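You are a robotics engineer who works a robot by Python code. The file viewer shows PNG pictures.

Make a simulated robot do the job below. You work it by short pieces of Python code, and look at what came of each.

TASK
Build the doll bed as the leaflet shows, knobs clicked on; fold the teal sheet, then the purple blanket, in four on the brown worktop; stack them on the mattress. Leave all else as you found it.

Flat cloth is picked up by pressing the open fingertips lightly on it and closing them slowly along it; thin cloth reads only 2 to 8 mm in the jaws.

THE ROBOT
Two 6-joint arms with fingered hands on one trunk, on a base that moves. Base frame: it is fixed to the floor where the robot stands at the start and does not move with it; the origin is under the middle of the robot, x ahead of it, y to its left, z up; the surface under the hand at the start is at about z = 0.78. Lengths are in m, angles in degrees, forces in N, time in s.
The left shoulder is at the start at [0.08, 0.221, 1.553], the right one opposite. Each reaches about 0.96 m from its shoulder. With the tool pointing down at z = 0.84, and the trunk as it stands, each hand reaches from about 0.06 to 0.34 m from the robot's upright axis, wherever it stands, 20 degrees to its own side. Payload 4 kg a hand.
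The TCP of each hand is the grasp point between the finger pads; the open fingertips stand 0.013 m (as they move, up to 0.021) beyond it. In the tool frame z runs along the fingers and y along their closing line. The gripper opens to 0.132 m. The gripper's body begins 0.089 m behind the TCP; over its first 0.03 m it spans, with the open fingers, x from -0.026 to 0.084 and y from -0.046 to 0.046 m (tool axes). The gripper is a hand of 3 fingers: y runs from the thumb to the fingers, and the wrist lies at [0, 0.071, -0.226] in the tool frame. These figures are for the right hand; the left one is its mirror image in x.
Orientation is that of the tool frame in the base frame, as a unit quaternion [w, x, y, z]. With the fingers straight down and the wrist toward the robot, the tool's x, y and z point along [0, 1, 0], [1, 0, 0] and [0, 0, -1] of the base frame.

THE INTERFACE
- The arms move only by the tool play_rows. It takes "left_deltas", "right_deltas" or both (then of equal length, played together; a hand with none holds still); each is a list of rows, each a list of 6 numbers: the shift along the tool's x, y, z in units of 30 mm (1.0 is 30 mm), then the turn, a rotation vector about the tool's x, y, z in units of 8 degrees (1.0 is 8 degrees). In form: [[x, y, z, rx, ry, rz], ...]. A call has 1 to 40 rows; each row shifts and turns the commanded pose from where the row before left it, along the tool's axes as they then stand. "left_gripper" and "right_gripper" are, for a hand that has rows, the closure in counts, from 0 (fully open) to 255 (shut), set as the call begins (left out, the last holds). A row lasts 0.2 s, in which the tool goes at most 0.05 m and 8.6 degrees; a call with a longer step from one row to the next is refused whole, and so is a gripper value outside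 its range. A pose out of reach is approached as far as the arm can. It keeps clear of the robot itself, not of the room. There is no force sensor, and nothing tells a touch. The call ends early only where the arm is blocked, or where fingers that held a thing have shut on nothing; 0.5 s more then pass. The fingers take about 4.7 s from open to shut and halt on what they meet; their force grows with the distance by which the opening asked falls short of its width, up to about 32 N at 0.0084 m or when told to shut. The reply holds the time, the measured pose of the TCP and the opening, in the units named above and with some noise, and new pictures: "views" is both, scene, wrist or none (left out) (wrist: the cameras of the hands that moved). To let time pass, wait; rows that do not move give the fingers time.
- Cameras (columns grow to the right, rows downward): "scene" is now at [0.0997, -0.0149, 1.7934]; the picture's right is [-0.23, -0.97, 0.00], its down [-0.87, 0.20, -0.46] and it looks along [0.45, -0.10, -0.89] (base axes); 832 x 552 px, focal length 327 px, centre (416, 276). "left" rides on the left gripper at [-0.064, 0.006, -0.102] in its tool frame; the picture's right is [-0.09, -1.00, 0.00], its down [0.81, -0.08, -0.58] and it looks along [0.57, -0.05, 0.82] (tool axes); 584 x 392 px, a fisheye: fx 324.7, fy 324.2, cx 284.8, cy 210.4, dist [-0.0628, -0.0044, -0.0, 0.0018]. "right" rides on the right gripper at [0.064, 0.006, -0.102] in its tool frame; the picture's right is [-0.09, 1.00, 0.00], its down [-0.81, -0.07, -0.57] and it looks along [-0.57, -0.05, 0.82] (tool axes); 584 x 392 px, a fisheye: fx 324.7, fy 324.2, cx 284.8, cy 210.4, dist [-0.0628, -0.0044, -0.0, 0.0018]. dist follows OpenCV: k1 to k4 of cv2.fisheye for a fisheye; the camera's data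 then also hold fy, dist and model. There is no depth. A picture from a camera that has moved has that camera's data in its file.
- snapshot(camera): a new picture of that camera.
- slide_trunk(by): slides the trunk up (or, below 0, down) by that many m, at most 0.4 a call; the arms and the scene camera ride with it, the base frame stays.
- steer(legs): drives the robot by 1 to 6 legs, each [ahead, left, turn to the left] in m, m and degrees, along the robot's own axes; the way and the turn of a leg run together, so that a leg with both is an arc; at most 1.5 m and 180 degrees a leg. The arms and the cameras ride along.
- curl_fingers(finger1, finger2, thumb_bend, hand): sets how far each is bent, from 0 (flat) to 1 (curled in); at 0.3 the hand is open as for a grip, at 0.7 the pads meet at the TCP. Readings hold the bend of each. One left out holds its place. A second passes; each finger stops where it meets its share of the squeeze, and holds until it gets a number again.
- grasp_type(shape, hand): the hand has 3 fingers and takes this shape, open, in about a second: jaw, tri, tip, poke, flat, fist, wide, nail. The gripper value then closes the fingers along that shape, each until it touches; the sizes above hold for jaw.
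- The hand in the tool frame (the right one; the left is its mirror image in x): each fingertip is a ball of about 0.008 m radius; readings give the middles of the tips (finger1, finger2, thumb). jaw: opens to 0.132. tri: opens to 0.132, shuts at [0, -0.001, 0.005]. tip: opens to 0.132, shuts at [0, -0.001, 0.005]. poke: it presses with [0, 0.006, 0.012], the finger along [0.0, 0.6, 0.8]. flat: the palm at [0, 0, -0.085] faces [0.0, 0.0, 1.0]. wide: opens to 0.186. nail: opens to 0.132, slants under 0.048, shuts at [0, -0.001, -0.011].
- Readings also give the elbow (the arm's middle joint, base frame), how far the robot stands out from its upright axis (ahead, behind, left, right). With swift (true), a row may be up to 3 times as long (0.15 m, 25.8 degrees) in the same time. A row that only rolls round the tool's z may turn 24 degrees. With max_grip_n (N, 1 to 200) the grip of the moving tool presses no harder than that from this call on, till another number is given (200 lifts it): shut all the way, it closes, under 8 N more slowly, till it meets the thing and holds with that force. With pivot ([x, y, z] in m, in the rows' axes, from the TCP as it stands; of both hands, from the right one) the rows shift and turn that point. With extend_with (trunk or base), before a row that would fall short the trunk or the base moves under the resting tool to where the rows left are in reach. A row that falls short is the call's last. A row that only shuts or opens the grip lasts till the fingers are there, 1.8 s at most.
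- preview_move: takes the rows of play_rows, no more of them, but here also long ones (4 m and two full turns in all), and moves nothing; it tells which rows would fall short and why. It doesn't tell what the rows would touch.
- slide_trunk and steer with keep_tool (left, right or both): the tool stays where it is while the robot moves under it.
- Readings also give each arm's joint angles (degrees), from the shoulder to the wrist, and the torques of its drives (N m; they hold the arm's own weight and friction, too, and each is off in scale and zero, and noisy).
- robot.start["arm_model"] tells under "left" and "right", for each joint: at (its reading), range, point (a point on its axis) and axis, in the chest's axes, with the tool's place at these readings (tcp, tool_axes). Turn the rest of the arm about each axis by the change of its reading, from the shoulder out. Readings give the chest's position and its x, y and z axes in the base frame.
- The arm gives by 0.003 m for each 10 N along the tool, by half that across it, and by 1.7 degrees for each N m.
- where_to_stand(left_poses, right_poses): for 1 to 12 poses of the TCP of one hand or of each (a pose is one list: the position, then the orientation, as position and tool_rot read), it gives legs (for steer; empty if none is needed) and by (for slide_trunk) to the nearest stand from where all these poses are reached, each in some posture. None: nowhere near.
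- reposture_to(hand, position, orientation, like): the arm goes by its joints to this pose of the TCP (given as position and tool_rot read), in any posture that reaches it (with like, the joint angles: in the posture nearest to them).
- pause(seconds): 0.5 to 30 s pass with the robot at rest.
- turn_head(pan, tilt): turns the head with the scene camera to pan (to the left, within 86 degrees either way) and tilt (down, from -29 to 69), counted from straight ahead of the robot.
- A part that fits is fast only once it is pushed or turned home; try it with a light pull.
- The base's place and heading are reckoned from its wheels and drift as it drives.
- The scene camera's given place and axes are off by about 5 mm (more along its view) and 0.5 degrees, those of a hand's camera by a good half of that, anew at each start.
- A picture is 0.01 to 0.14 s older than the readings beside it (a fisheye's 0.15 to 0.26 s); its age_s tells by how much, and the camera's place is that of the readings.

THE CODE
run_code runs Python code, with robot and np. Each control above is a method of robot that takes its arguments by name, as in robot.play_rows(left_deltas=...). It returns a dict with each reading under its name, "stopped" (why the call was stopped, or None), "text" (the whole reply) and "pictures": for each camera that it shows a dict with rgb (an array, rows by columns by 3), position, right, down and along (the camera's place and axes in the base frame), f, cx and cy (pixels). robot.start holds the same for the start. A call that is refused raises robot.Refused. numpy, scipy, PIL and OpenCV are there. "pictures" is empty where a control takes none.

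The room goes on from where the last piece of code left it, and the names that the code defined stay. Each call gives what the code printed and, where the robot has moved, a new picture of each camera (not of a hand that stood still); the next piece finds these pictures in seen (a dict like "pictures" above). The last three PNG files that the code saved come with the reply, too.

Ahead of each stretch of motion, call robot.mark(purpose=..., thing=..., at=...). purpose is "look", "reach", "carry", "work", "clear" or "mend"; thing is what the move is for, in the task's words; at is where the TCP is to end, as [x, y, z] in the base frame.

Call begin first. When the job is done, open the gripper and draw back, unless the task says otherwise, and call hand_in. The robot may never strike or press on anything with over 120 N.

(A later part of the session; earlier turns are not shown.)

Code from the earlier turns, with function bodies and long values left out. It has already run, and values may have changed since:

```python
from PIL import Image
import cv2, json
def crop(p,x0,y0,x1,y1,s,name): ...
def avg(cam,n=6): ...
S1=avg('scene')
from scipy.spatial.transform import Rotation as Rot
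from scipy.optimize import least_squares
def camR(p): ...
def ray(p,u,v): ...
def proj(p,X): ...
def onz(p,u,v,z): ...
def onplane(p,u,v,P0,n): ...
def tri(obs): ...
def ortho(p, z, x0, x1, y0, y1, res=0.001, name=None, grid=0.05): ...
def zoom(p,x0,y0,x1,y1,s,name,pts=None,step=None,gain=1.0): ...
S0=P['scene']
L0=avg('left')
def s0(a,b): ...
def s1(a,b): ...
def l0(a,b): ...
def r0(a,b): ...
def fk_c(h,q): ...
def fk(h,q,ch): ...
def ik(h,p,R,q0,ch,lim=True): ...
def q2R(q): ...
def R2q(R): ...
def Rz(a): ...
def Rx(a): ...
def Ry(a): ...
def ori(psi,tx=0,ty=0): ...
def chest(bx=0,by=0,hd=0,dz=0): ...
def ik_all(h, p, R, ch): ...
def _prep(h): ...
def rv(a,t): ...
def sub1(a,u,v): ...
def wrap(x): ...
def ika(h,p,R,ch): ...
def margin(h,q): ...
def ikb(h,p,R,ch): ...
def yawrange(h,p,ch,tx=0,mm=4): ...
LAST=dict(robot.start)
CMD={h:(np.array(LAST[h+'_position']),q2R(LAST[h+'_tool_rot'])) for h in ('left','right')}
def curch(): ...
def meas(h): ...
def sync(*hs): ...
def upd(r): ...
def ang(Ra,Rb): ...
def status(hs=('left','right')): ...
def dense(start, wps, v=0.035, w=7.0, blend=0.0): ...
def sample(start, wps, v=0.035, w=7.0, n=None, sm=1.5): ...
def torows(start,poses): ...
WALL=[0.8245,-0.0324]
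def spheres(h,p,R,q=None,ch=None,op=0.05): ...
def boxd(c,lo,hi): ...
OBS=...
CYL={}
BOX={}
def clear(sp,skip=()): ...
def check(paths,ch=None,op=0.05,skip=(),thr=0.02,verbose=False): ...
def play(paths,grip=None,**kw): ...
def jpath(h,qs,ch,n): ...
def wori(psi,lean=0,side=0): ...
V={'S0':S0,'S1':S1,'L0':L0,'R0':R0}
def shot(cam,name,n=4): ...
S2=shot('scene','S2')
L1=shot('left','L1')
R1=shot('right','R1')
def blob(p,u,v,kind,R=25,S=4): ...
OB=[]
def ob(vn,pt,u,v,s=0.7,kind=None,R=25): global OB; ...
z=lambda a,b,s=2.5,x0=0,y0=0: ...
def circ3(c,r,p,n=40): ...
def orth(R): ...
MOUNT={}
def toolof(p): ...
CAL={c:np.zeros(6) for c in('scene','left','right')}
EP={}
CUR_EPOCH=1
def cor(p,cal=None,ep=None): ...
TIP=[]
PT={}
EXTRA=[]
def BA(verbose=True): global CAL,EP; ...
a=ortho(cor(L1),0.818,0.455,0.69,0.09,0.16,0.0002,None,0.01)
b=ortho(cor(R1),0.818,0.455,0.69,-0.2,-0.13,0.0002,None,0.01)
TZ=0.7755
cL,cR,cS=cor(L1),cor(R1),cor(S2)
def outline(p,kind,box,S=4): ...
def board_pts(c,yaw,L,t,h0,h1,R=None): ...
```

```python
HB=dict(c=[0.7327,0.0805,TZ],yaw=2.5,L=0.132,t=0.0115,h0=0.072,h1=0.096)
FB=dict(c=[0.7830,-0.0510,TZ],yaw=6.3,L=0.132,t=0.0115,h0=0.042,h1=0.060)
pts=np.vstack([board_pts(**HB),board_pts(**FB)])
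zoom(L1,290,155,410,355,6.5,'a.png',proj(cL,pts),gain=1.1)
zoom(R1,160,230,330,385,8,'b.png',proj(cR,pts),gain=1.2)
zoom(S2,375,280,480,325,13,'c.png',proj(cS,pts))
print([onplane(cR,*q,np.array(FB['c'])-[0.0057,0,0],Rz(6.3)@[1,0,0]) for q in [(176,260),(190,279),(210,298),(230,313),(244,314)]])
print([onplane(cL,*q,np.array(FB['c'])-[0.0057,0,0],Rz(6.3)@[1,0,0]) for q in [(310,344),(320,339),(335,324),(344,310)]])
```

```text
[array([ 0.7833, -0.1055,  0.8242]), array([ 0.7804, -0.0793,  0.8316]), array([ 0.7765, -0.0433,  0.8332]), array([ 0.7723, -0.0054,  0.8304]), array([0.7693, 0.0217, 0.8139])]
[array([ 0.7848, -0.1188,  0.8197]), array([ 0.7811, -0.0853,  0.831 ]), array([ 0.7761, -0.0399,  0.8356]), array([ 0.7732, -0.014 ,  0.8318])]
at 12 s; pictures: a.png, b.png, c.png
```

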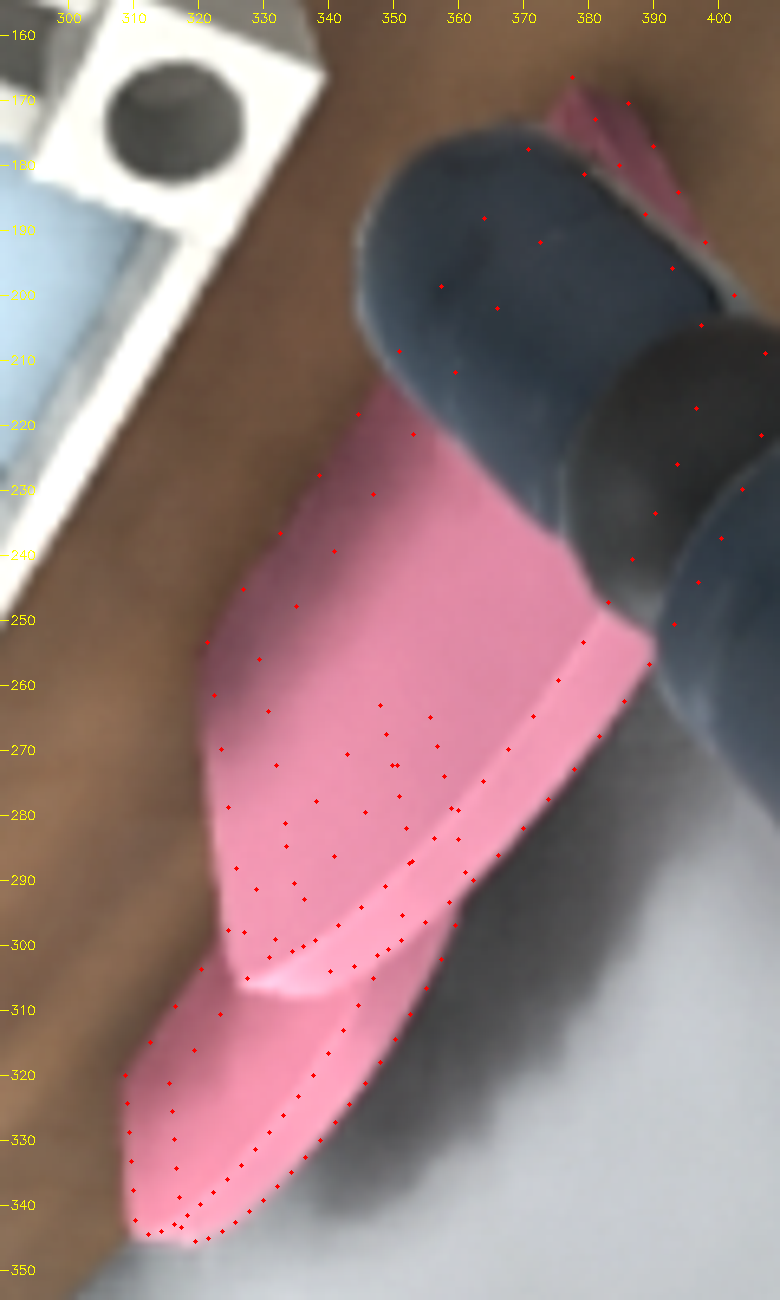

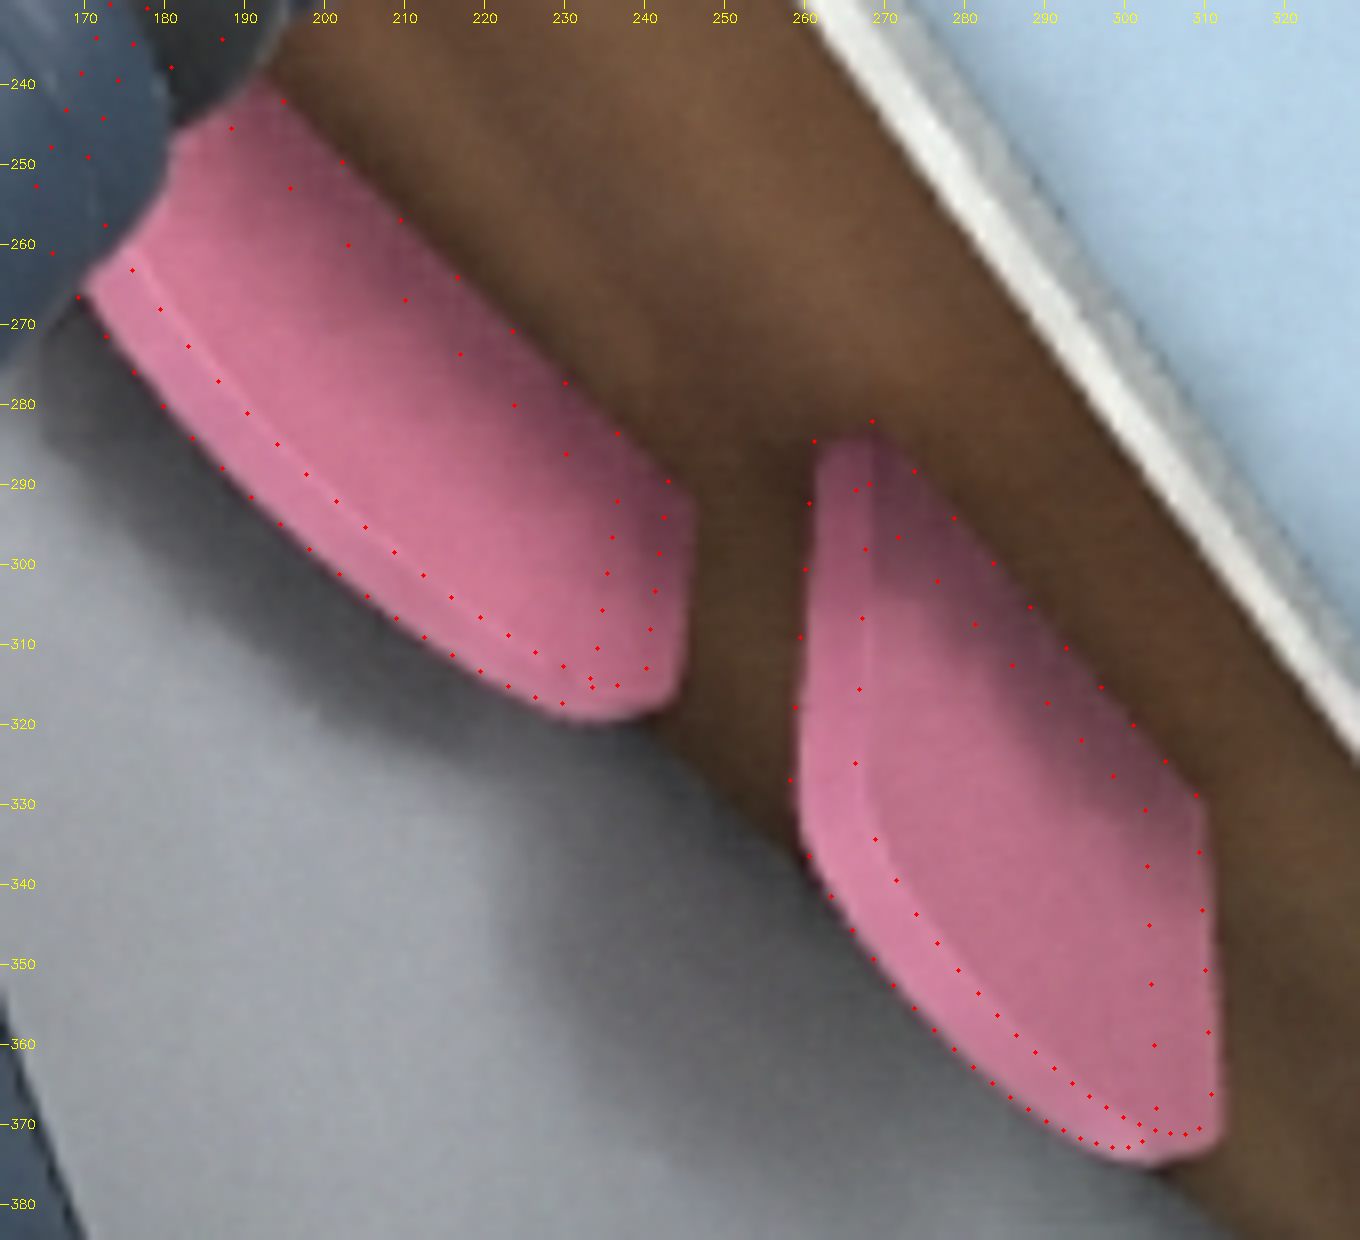

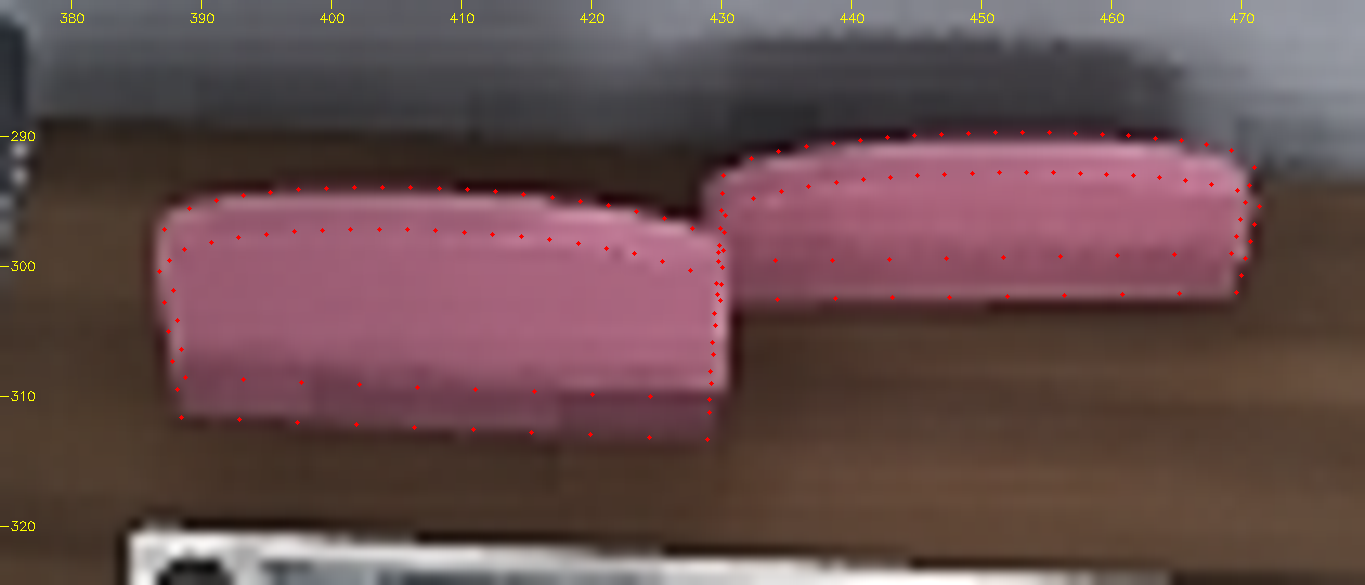

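```python
zoom(S2,290,170,590,275,5,'a.png')
zoom(S2,30,110,340,300,4.7,'b.png')
zoom(S2,110,260,400,552,4,'c.png')
```

```text
at 12 s; pictures: a.png, b.png, c.png
```

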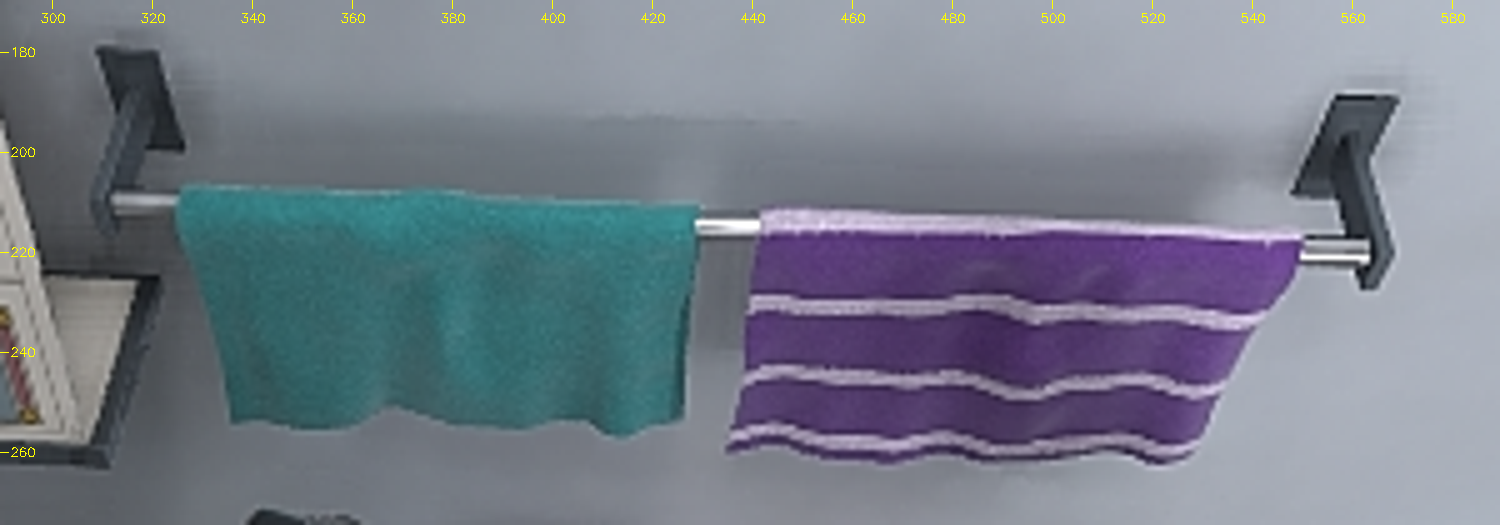

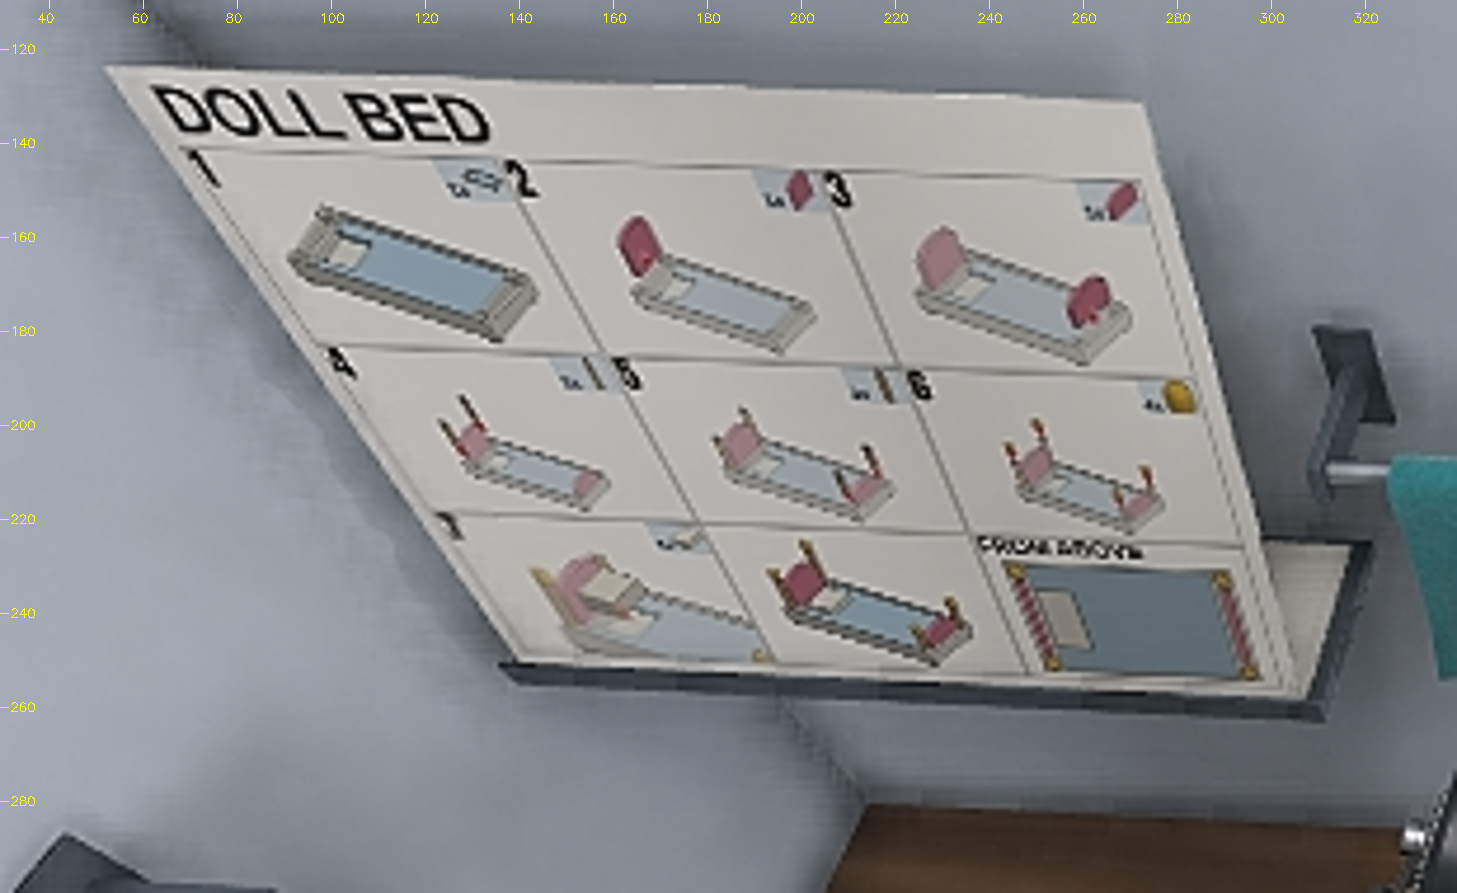

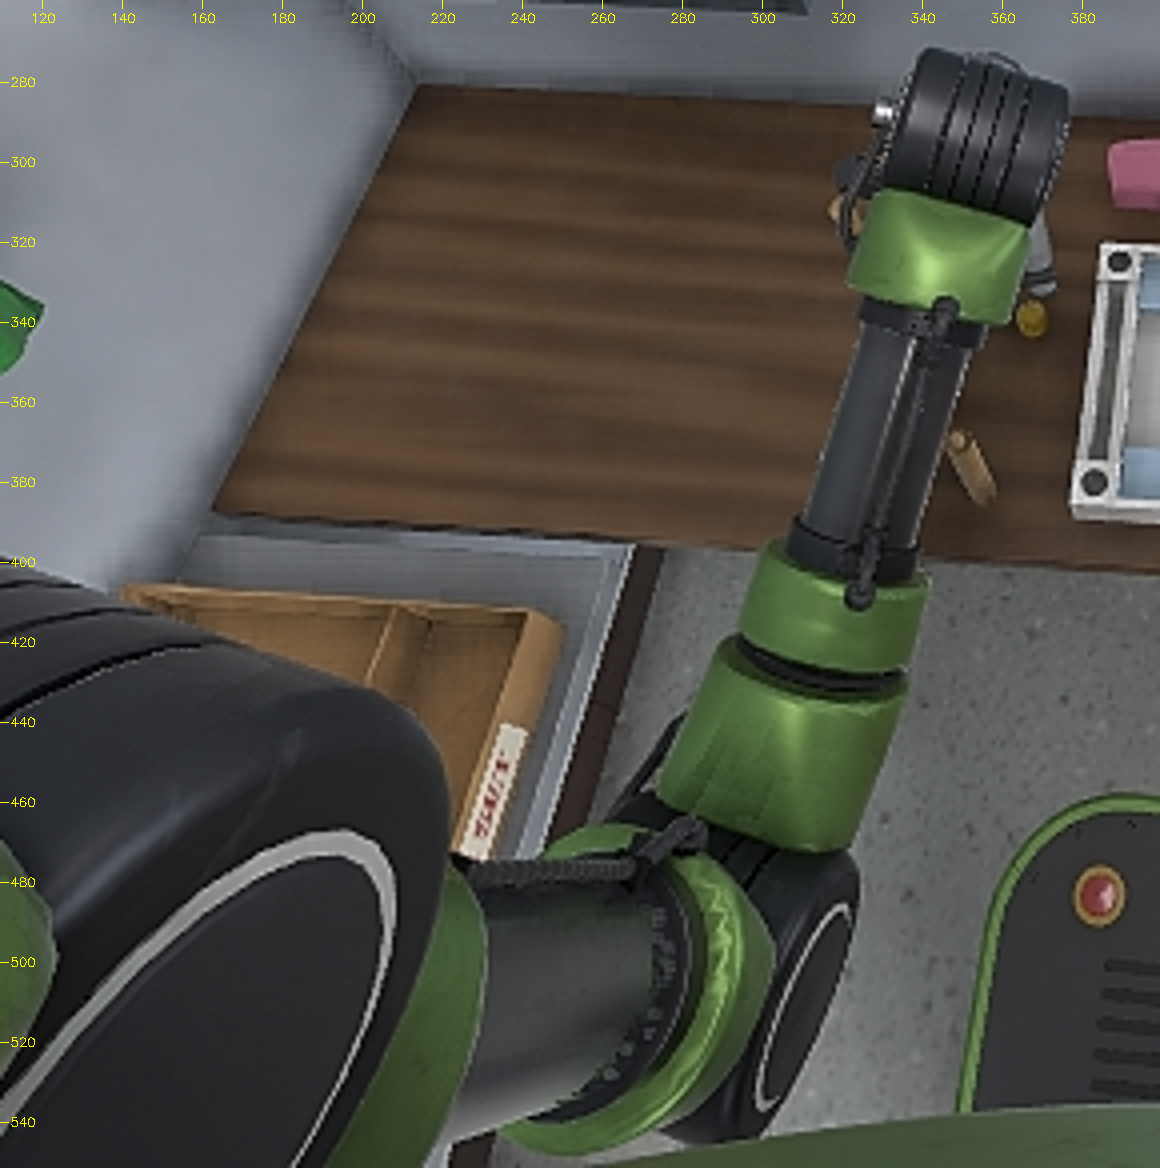

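```python
c0,c1,c2=cor(S0),cor(S1),cor(S2)
a0=lambda a,b:(c0,)+z(a,b,5.5,210,100); a1=lambda a,b:(c1,)+z(a,b,5,460,230); a2=lambda a,b:(c2,)+z(a,b,5,290,170); b2=lambda a,b:(c2,)+z(a,b,4.7,30,110); d2=lambda a,b:(c2,)+z(a,b,4,110,260)
for k,o in {'plateL tl':[a0(50,286),a1(127,44),a2(96,46)],'plateL br':[a0(177,376),a1(159,139),a2(186,152)],'plateR tr':[a0(1340,56),a1(1391,518),a2(1399,96)],'plateR bl':[a0(1276,174),a1(1230,564),a2(1291,194)],
 'rail Lend':[a0(123,436),a1(96,160),a2(113,202)],'rail Rend':[a0(1346,213),a1(1302,653),a2(1369,252)],'rail tealL':[a0(192,431),a1(141,178),a2(177,204)],'rail tealR':[a0(722,326),a1(583,361),a2(696,227)],'rail purL':[a0(781,319),a1(643,382),a2(760,228)],'rail purR':[a0(1284,222),a1(1220,619),a2(1301,250)],
 'teal BR':[a0(772,537),a1(490,521),a2(684,419)],'pur BL':[a0(823,556),a1(524,568),a2(725,452)],'pur BR':[a0(1254,455),a1(1026,772),a2(1194,456)],
 'shelf BR':[a0(192,523),a1(80,227),a2(162,277)],'shelf FL':[(c0,62,265),(c1,346,246),b2(498,663)],'leaf TR':[(c0,168.5,109.5),(c1,480,199),b2(1143,103)],'leaf TL':[(c1,349.5,157),b2(104,67)],
 'tBL':[(c0,152,280.5),(c1,373.5,285),d2(418,85)],'tFL':[(c1,311,346),d2(211,510)],'box corner':[(c0,)+z(392,199,4,130,330),d2(530,610)],'side corner':[(cor(L0),)+z(1015,712),d2(632,545)]}.items(): print(k,*tri(o))
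print('tBL',onz(*d2(418,85),TZ),'tFL',onz(*d2(211,510),TZ))
print('shelf FR',onz(*b2(1322,706),1.075),'tealBL',onplane(*a2(232,420),[0.74,0.2,0],[1,0.033,0]))
print('plinth',onz(*d2(666,548),0),onz(*d2(590,820),0), 'wallgap',[onz(cor(L1),*z(a,b),TZ) for a,b in[(1352,20),(1190,340),(1065,520),(760,878)]])
```

```text
plateL tl [0.8099 0.3114 1.2259] [array([-0. , -0.1]), array([ 0.1, -0.2]), array([0.1, 0.4])]
plateL br [0.7937 0.2764 1.1815] [array([ 0.5, -0.1]), array([-0.2,  0.2]), array([-0.4, -0.3])]
plateR tr [ 0.8257 -0.2775  1.2292] [array([-0. ,  0.1]), array([ 0.4, -0.2]), array([-0.1,  0.2])]
plateR bl [ 0.8288 -0.2515  1.1663] [array([-0., -0.]), array([-0.1,  0.1]), array([ 0.1, -0.1])]
rail Lend [0.7323 0.2874 1.2068] [array([0.1, 0.4]), array([ 0.2, -0.1]), array([-0.1, -0.3])]
rail Rend [ 0.7612 -0.2658  1.1961] [array([ 0.1, -0.2]), array([0.1, 0.1]), array([-0.2,  0.2])]
rail tealL [0.7538 0.2686 1.1859] [array([-0. , -0.3]), array([-0.2,  0.2]), array([-0. , -0.1])]
rail tealR [0.7341 0.0291 1.2123] [array([0. , 0.3]), array([ 0.2, -0.1]), array([-0.1, -0.1])]
rail purL [0.7393 0.0023 1.2085] [array([ 0.3, -0.5]), array([-0.2,  0.3]), array([-0.5,  0.1])]
rail purR [ 0.748  -0.231   1.2079] [array([ 0. , -0.1]), array([0.1, 0.1]), array([-0.1,  0. ])]
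teal BR [0.7549 0.0324 1.0527] [array([ 0.3, -0.2]), array([-0. , -0.1]), array([-0.3,  0.2])]
pur BL [0.7254 0.0086 1.065 ] [array([ 0. , -0.1]), array([-0.2, -0.3]), array([0.2, 0.3])]
pur BR [ 0.7418 -0.2237  1.0691] [array([ 0.1, -1. ]), array([-0.9,  0.8]), array([0. , 0.1])]
shelf BR [0.8189 0.3231 1.0645] [array([0.5, 0.3]), array([ 0.1, -0.2]), array([-0.4, -0.1])]
shelf FL [0.6632 0.7398 1.0939] [array([ 0.4, -0. ]), array([ 0.1, -0.8]), array([0.2, 1. ])]
leaf TR [0.7575 0.3233 1.3755] [array([0.4, 0. ]), array([-0.2,  0.1]), array([-0.2, -0.3])]
leaf TL [0.7344 0.7335 1.3809] [array([ 0.1, -0.2]), array([0.1, 0.3])]
tBL [0.7782 0.7539 0.7899] [array([ 0.5, -0.2]), array([-0.1, -0.5]), array([-0. ,  0.5])]
tFL [0.4282 0.768  0.7517] [array([-0. , -0.8]), array([0.5, 0.8])]
box corner [0.372  0.4717 0.8314] [array([ 0.3, -0. ]), array([-0.3, -0.1])]
side corner [0.4267 0.4417 0.7744] [array([-2.2,  3.3]), array([1.3, 1.2])]
tBL [0.7889 0.7663 0.7755] tFL [0.4253 0.752  0.7755]
shelf FR [0.6913 0.3143 1.075 ] tealBL [0.7378 0.2677 1.0471]
plinth [0.5996 0.7613 0.    ] [0.2986 0.7469 0.    ] wallgap [array([0.8022, 0.4385, 0.7755]), array([0.8083, 0.2373, 0.7755]), array([0.8103, 0.1296, 0.7755]), array([ 0.8241, -0.2079,  0.7755])]
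at 12 s; pictures: none, as the robot has not moved
```

```python
WALL[:]=[0.8165,-0.033]
OBS.update(rail=([-0.088,-0.29,1.04],[0,0.31,1.23]),shelf=([-0.13,0.31,1.05],[0,0.78,1.095]),leaf=([-0.12,0.32,1.09],[0,0.76,1.39]))
p3=onz(cor(L0),*z(480,520),TZ); p2=onz(cor(L0),*z(1023,360),TZ); print(p2,p3)
CYL.clear(); CYL.update(post1=(0.4855,0.2077,0.897,0.009),post2=(p2[0],p2[1],0.862,0.009),post3=(p3[0],p3[1],0.862,0.009),post4=(0.7024,-0.2416,0.897,0.009))
BOX.clear(); BOX.update(bed=([0.47,-0.187,TZ],[0.68,0.147,0.824]),hb=([0.724,0.014,TZ],[0.741,0.147,0.872]),fb=([0.77,-0.118,TZ],[0.796,0.02,0.836]))
def spheres(h,p,R,q=None,ch=None,op=0.05):
    s=1 if h=='right' else -1; L=[]
    for x in(-0.012,0.012):
        for y in(-0.03,0.03):
            for z_ in(-0.10,-0.125): L.append(([x,y,z_],0.017,'body'))
    L+=[([s*0.066,0.006,-0.106],0.021,'cam'),([0,0.02,-0.165],0.036,'flange'),([0,0.045,-0.195],0.04,'flange'),([0,0.0707,-0.2256],0.056,'wrist')]
    t=op/2+0.0085; kn=0.052+(op-0.046)*0.235; dj=t+0.011*min(1,(0.135-op)/0.09)
    for x,sg in((-0.012,1),(0.012,1),(0,-1)):
        L+=[([x,sg*t,0.005],0.008,'tip'),([x,sg*dj,-0.015],0.009,'fing'),([x,sg*(dj+kn)/2,-0.032],0.01,'fing'),([x,sg*kn,-0.049],0.012,'knuckle')]
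    out=[(p+R@np.array(c),r,n) for c,r,n in L]
    if q is not None:
        _,_,pts=fk(h,q,ch)
        for f in (0,.25,.5,.75): out.append((pts[3]+(pts[5]-pts[3])*f,0.07 if f==0 else 0.05,'arm'))
    return out
def camtool(h):
    p=robot.snapshot(camera=h)['pictures'][h]; p=dict(p); p['cam']=h; return toolof(p)
for h in('left','right'): CMD[h]=camtool(h); print(CMD[h][0],meas(h)[0])
TIPC=np.array([0,-0.0005,0.0048])
Rg=ori(-177.5,0,20); gH=np.array([0.7327,0.0805,TZ+0.068]); pg=gH-Rg@TIPC
pl=sample(CMD['left'],[(pg+[0,0.01,0.06],Rg),(pg,Rg,0.018)],v=0.03,w=5)
check({'left':pl},op=0.046,thr=0.03)
slotH=(PT['HN']+PT['HF'])/2; slotF=(PT['FN']+PT['FF'])/2; BYAW=np.degrees(np.arctan2(*(PT['HF']-PT['HN']+PT['FF']-PT['FN'])[[1,0]])); print(slotH,slotF,BYAW)
Rp=ori(-90+BYAW,0,20); ph=np.array([slotH[0],slotH[1],0.830+0.068])-Rp@TIPC
pl2=sample((pg,Rg),[(pg+[-0.005,0,0.07],Rg,0.025),(ph+[0,0,0.015],Rp),(ph,Rp,0.012),(ph-[0,0,0.04],Rp,0.01)],v=0.03,w=7)
check({'left':pl2},op=0.012,thr=0.03)
```

```text
[0.4831 0.2601 0.7755] [0.6696 0.3451 0.7755]
[0.5967 0.1815 0.9709] [0.5962 0.1796 0.9719]
[ 0.5976 -0.2163  0.9698] [ 0.5967 -0.2158  0.9707]
left 11 rows; joint margin (np.float64(4.4), 10, array([  -8.,   14.,    0.,   72.,   12.,  -44., -168.])) max step 7 | near: {'wall': (0.018, 'knuckle', 10), 'rail': (-0.022, 'flange', 7), 'bed': (0.017, 'tip', 10), 'hb': (0.015, 'tip', 10)}
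hand-hand (0.237, 0, 'wrist', 'wrist')
[0.5703 0.1273 0.824 ] [ 0.5804 -0.1674  0.824 ] 2.0356221794320444
left 23 rows; joint margin (np.float64(4.9), 0, array([  -8.,   14.,    0.,   74.,   11.,  -45., -167.])) max step 10 | near: {'wall': (0.026, 'knuckle', 0), 'rail': (-0.018, 'flange', 1), 'bed': (0.022, 'tip', 22), 'hb': (-0.004, 'tip', 1)}
hand-hand (0.146, 16, 'wrist', 'wrist')
at 12 s; pictures: none, as the robot has not moved
```

```python
for ty in (26,32):
    Rg=ori(-176.5,0,ty); pg=gH-Rg@TIPC
    pl=sample(CMD['left'],[(pg+[-0.03,0.03,0.055],Rg),(pg+[-0.008,0.015,0.028],Rg,0.02),(pg,Rg,0.014)],v=0.03,w=5)
    check({'left':pl},op=0.046,thr=0.03)
    Rp=ori(-90+BYAW,0,ty); ph=np.array([slotH[0],slotH[1],0.830+0.068])-Rp@TIPC
    pl2=sample((pg,Rg),[(pg+[-0.004,0,0.012],Rg,0.012),(pg+[-0.035,0,0.066],Rg,0.025),(ph+[0,0,0.012],Rp),(ph,Rp,0.012),(ph-[0,0,0.04],Rp,0.01)],v=0.03,w=7)
    check({'left':pl2},op=0.012,thr=0.03)
```

```text
left 12 rows; joint margin (np.float64(0.7), 11, array([  -5.,   13.,    0.,   72.,   20.,  -42., -171.])) max step 7 | near: {'wall': (0.018, 'knuckle', 11), 'rail': (-0.007, 'flange', 8), 'bed': (0.017, 'tip', 11), 'hb': (0.005, 'tip', 7)}
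hand-hand (0.239, 0, 'wrist', 'wrist')
left 23 rows; joint margin (np.float64(1.1), 0, array([  -5.,   13.,    0.,   73.,   20.,  -43., -171.])) max step 11 | near: {'wall': (0.028, 'knuckle', 0), 'rail': (-0.004, 'body', 4), 'bed': (0.021, 'tip', 22), 'hb': (-0.01, 'tip', 1)}
hand-hand (0.154, 17, 'wrist', 'wrist')
left 13 rows; joint margin (np.float64(-5.5), 12, array([  -3.,   13.,    0.,   70.,   31.,  -41., -177.])) max step 7 | near: {'wall': (0.018, 'knuckle', 12), 'rail': (-0.002, 'body', 6), 'bed': (0.016, 'tip', 12), 'hb': (0.005, 'tip', 8)}
hand-hand (0.24, 0, 'wrist', 'wrist')
left 23 rows; joint margin (np.float64(-4.9), 0, array([  -3.,   13.,    0.,   71.,   30.,  -42., -177.])) max step 12 | near: {'wall': (0.028, 'knuckle', 0), 'rail': (0.001, 'body', 4), 'bed': (0.019, 'tip', 22), 'hb': (-0.01, 'tip', 1)}
hand-hand (0.155, 17, 'wrist', 'arm')
at 12 s; pictures: none, as the robot has not moved
```

```python
ty=21; GH=0.058; gH=np.array([0.7327,0.0805,TZ+GH])
Rg=ori(-176.5,0,ty); pg=gH-Rg@TIPC
pl=sample(CMD['left'],[(pg+[-0.035,0.095,0.05],Rg),(pg+[-0.006,0.075,0.022],Rg,0.02),(pg,Rg,0.018)],v=0.03,w=5)
check({'left':pl},op=0.046,thr=0.03)
Rp=ori(-90+BYAW,0,ty); ph=np.array([slotH[0],slotH[1],0.830+GH])-Rp@TIPC
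pl2=sample((pg,Rg),[(pg+[-0.004,0,0.01],Rg,0.012),(pg+[-0.04,0,0.062],Rg,0.025),(ph+[0,0,0.012],Rp),(ph,Rp,0.012),(ph-[0,0,0.04],Rp,0.01)],v=0.03,w=7)
check({'left':pl2},op=0.012,thr=0.03)
print(robot.preview_move(left_deltas=torows(CMD['left'],pl+pl2))['text'])
```

```text
left 14 rows; joint margin (np.float64(-6.5), 6, array([   4.,    8.,    0.,   85.,   20.,  -53., -179.])) max step 7 | near: {'wall': (0.018, 'knuckle', 12), 'rail': (-0.003, 'flange', 7), 'shelf': (0.023, 'wrist', 6), 'bed': (0.013, 'tip', 13), 'hb': (0.009, 'tip', 8)}
hand-hand (0.243, 0, 'wrist', 'wrist')
left 23 rows; joint margin (np.float64(5.0), 0, array([  -8.,   14.,    0.,   72.,   12.,  -42., -167.])) max step 10 | near: {'wall': (0.028, 'knuckle', 0), 'rail': (0.003, 'flange', 1), 'bed': (0.012, 'tip', 22), 'hb': (-0.012, 'tip', 1)}
hand-hand (0.151, 16, 'wrist', 'wrist')
left hand would fall short: row 6, 7 (row 6: joint 6 at its end (1 is at the shoulder); short by 0.009 m and 2.0 degrees; another posture of the arm reaches the last pose; with extend_with the robot looks for a place from which the rows are in reach)
left fingertips at the last pose, as now bent (base frame): [[0.561, 0.094, 0.844], [0.583, 0.094, 0.853], [0.569, 0.158, 0.85]]
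at 12 s; pictures: scene
```

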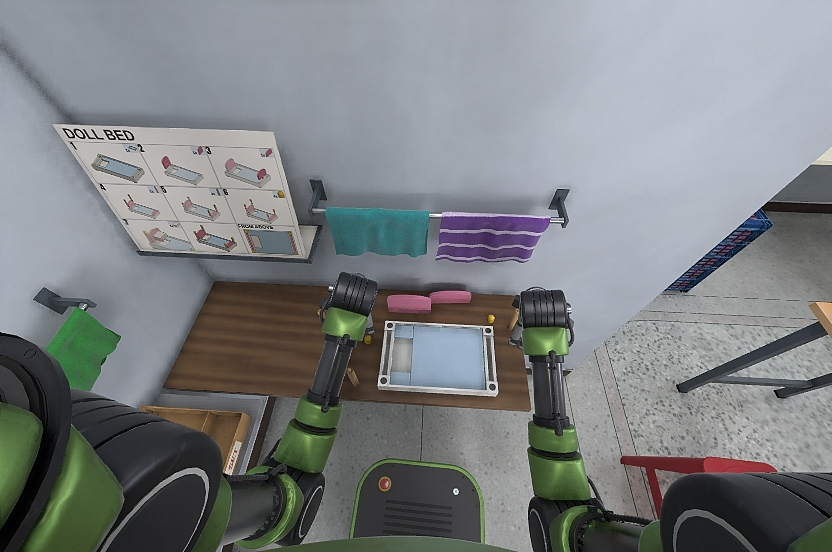

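```python
pl=sample(CMD['left'],[(pg+[-0.03,0.08,0.052],ori(-164,7,14)),(pg+[-0.003,0.06,0.022],ori(-169,6,18),0.02),(pg,Rg,0.016)],v=0.03,w=5)
check({'left':pl},op=0.046,thr=0.03)
t=robot.preview_move(left_deltas=torows(CMD['left'],pl))['text']; print(t)
if 'every row' in t:
    robot.mark(purpose="reach", thing="headboard", at=list(map(float,pg)))
    play({'left':pl}); status(['left'])
    L2=shot('left','L2'); R2=shot('right','R2'); S3=shot('scene','S3'); print(toolof(L2)[0]-CMD['left'][0],ang(toolof(L2)[1],CMD['left'][1]))
    zoom(L2,0,0,584,392,2.5,'a.png',proj(cor(L2),board_pts(**HB)),gain=1.3)
```

```text
left 13 rows; joint margin (np.float64(4.7), 12, array([  -8.,   14.,    0.,   70.,   13.,  -42., -167.])) max step 6 | near: {'wall': (0.018, 'knuckle', 12), 'rail': (0.005, 'flange', 12), 'bed': (0.013, 'tip', 12), 'hb': (0.004, 'tip', 6)}
hand-hand (0.239, 0, 'wrist', 'wrist')
every row is in reach
left fingertips at the last pose, as now bent (base frame): [[0.701, 0.088, 0.83], [0.702, 0.065, 0.838], [0.765, 0.081, 0.835]]
t 15.2 stopped None chest [0.1218, -0.0009, 1.4732]
  left [0.7322 0.0799 0.8392] err mm [ 0.1 -2.3  1.2] rot err [ 0.05 -0.1  -0.02] open 0.0458 q [-8.0, 13.1, 0.0, 72.2, 12.0, -42.0, -166.6] tq [-0.55, 15.6, -0.24, 6.44, 0.21, 0.43, -0.05]
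[ 0.0005 -0.0005  0.0001] 0.11864769219076715
at 15 s; pictures: scene, left, a.png
```

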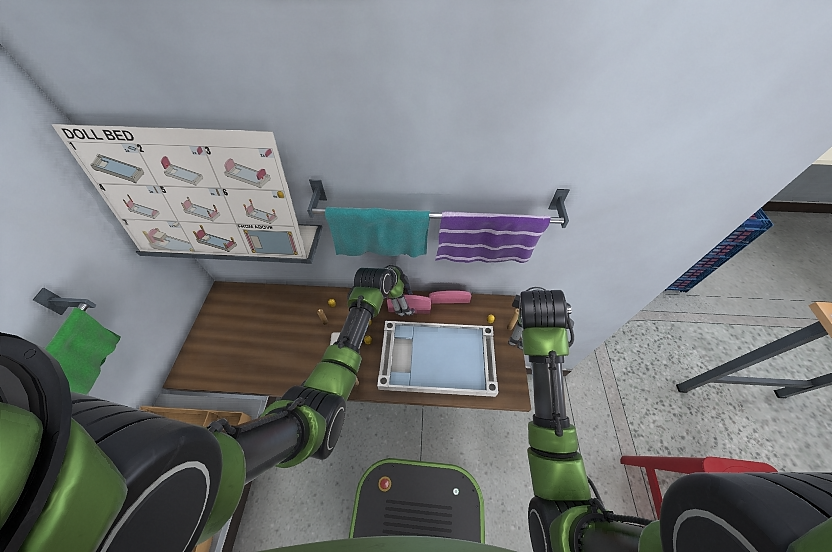

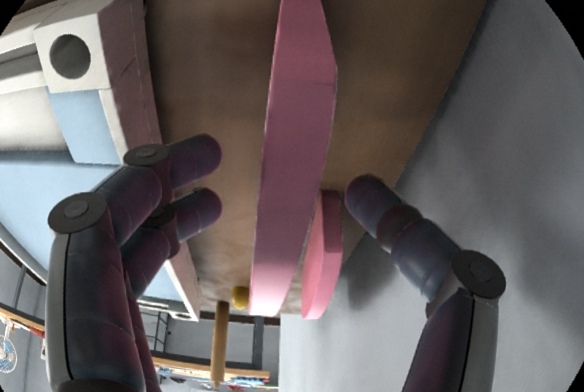

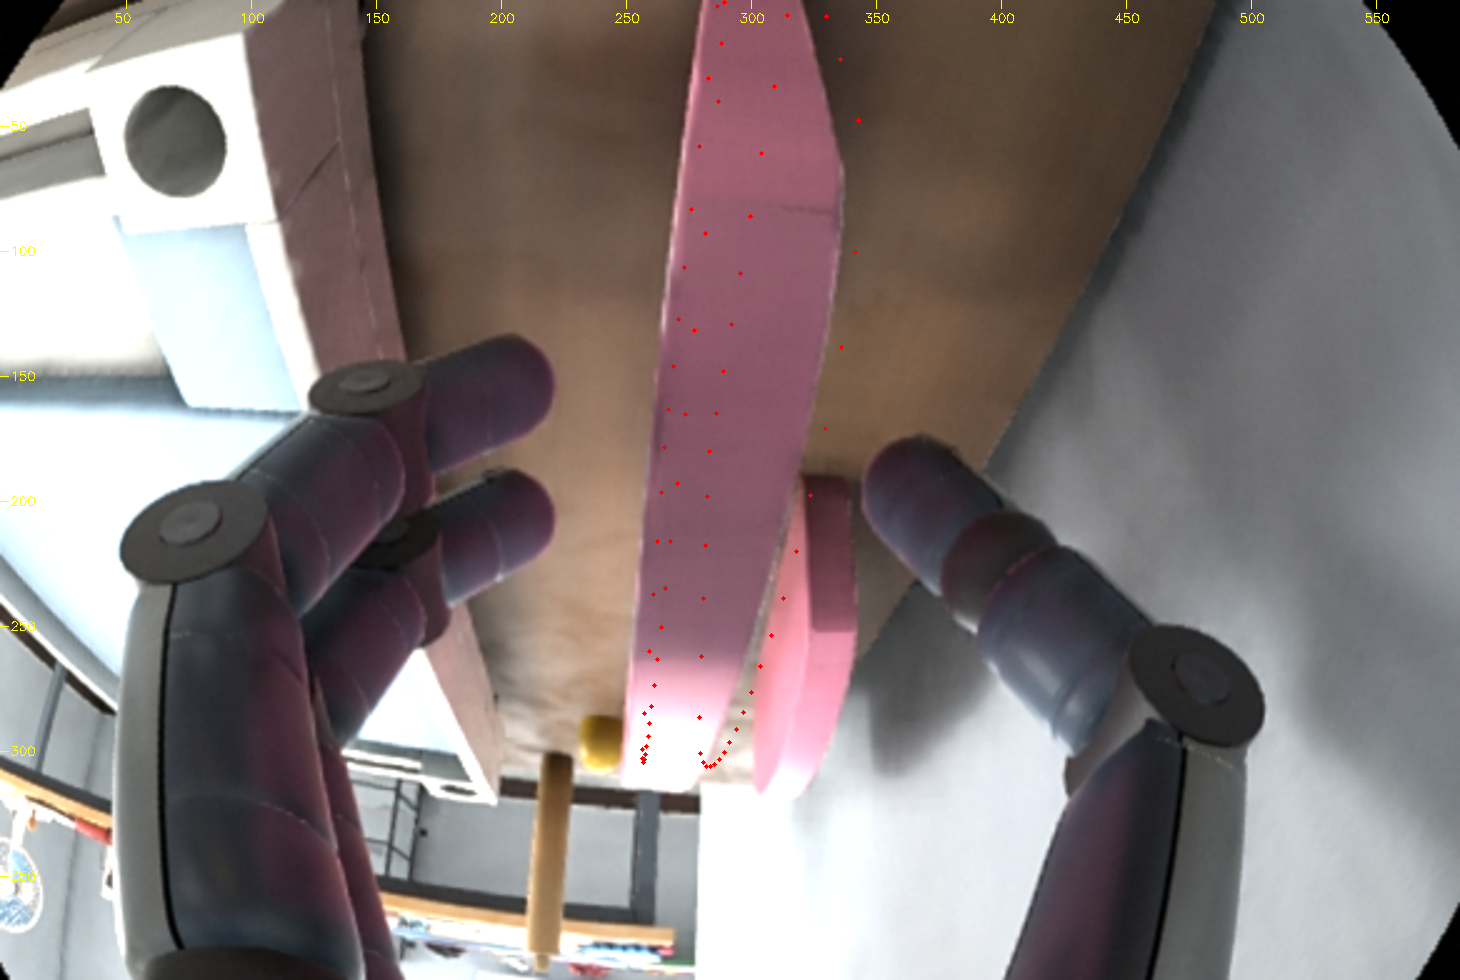

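```python
ob('L2','HF',*z(176,141),0.5,'hole',30); ob('L2','cHF',*z(246,31),0.8); ob('L2','FF',*z(455,790),1.0); ob('L2','p4top',*z(542,968),1.2)
BA()
def hold(h,g,n=1,**kw):
    hs=[h] if isinstance(h,str) else h
    return play({k:[CMD[k]]*n for k in hs},grip={k:(g[k] if isinstance(g,dict) else g) for k in hs},**kw)
hold('left',255,2); status(['left']); print(LAST['left_fingertips'])
L3=shot('left','L3',2)
slotH=(PT['HN']+PT['HF'])/2
if 0.005<LAST['left_opening']<0.014:
    Rp=ori(-90+BYAW,0,ty); ph=np.array([slotH[0],slotH[1],0.831+GH])-Rp@TIPC
    pl2=sample((pg,Rg),[(pg+[-0.004,0,0.01],Rg,0.012),(pg+[-0.04,0,0.064],Rg,0.025),(ph+[0,0,0.012],Rp),(ph,Rp,0.012)],v=0.03,w=7)
    robot.mark(purpose="carry", thing="headboard", at=list(map(float,ph)))
    play({'left':pl2}); status(['left'])
    L4=shot('left','L4'); R3=shot('right','R3'); S4=shot('scene','S4'); print(toolof(L4)[0]-CMD['left'][0],ang(toolof(L4)[1],CMD['left'][1]))
    zoom(L3,0,0,584,392,2.5,'a.png',gain=1.3); zoom(L4,0,0,584,392,2.5,'b.png',gain=1.1); zoom(R3,240,200,480,392,6,'c.png')
```

```text
L2 HF 69.9 55.9 -> 69.78 56.18 r 21.6
scene [-2.9  4.2  2.3] [-0.17 -0.18 -0.17] sd [3.  3.3 1.3]
left [-0.1 -0.4  2.9] [ 0.03  0.39 -0.03] sd [0.6 0.6 0.7]
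right [ 1.5  1.6 -1. ] [-0.15  0.01  0.26] sd [0.7 0.6 0.8]
{0: array([-0.0022, -0.0004, -0.0003])}
FF [ 0.6629 -0.1647  0.8253] sd [0.6 0.6 0.7]
FN [ 0.4971 -0.1703  0.8252] sd [0.6 0.6 0.7]
HF [0.6533 0.1299 0.8252] sd [0.5 0.5 0.7]
HN [0.4872 0.1244 0.8252] sd [0.7 0.7 0.7]
cFF [ 0.6787 -0.1795  0.8252] sd [0.7 0.6 0.7]
cFN [ 0.4823 -0.1864  0.8252] sd [0.8 0.6 0.8]
cHF [0.6678 0.1453 0.8252] sd [0.5 0.5 0.7]
cHN [0.4712 0.1392 0.8252] sd [0.7 0.6 0.8]
kA [0.6173 0.1952 0.7878] sd [0.6 0.6 1.4]
kB [0.6793 0.2066 0.7878] sd [0.8 0.6 1.5]
kC [0.7346 0.3355 0.7878] sd [1.3 1.4 1.5]
kD [ 0.7229 -0.1824  0.7877] sd [1.1 0.8 1.4]
p1top [0.4856 0.2078 0.8968] sd [0.8 0.6 1.1]
p4top [ 0.7008 -0.2415  0.8978] sd [1.2 0.6 1.2]
tBR [ 0.8243 -0.2698  0.7775] sd [1.8 1.1 2. ]
tFR [ 0.459  -0.2842  0.7774] sd [1.3 1.2 2. ]
[('L2', 'FF', array([ 2.9, -0.9])), ('S2', 'p4top', array([2.2, 0.8])), ('L1', 'tip', array([-1.1, -2.3])), ('L1', 'tip', array([1.3, 1.2])), ('R1', 'tip', array([-0.1, -4.1])), ('R1', 'tip', array([-0.4, -1.4]))]
t 17.4 stopped None chest [0.1218, -0.0008, 1.4731]
  left [0.7321 0.08   0.8383] err mm [ 0.  -2.2  0.3] rot err [ 0.05 -0.1  -0.02] open 0.008 q [-8.0, 13.1, 0.0, 72.0, 12.0, -41.8, -166.6] tq [-1.34, 16.19, 0.06, 8.15, 0.08, 0.49, -0.04]
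[[-0.0121, 0.0124, 0.0051], [0.0116, 0.013, 0.0052], [0.0005, -0.0096, 0.0024]]
t 21.6 stopped None chest [0.1209, -0.0009, 1.4732]
  left [0.5689 0.125  0.8944] err mm [ 0.3 -1.6  0.9] rot err [-0.01 -0.2  -0.06] open 0.008 q [-30.2, -7.1, 0.0, 105.0, -45.0, -101.7, -58.0] tq [0.24, 7.81, -0.15, 7.04, -0.46, 0.15, -0.05]
[ 0.001   0.0002 -0.0003] 0.2303229698036894
at 22 s; pictures: scene, left, a.png, b.png, c.png
```

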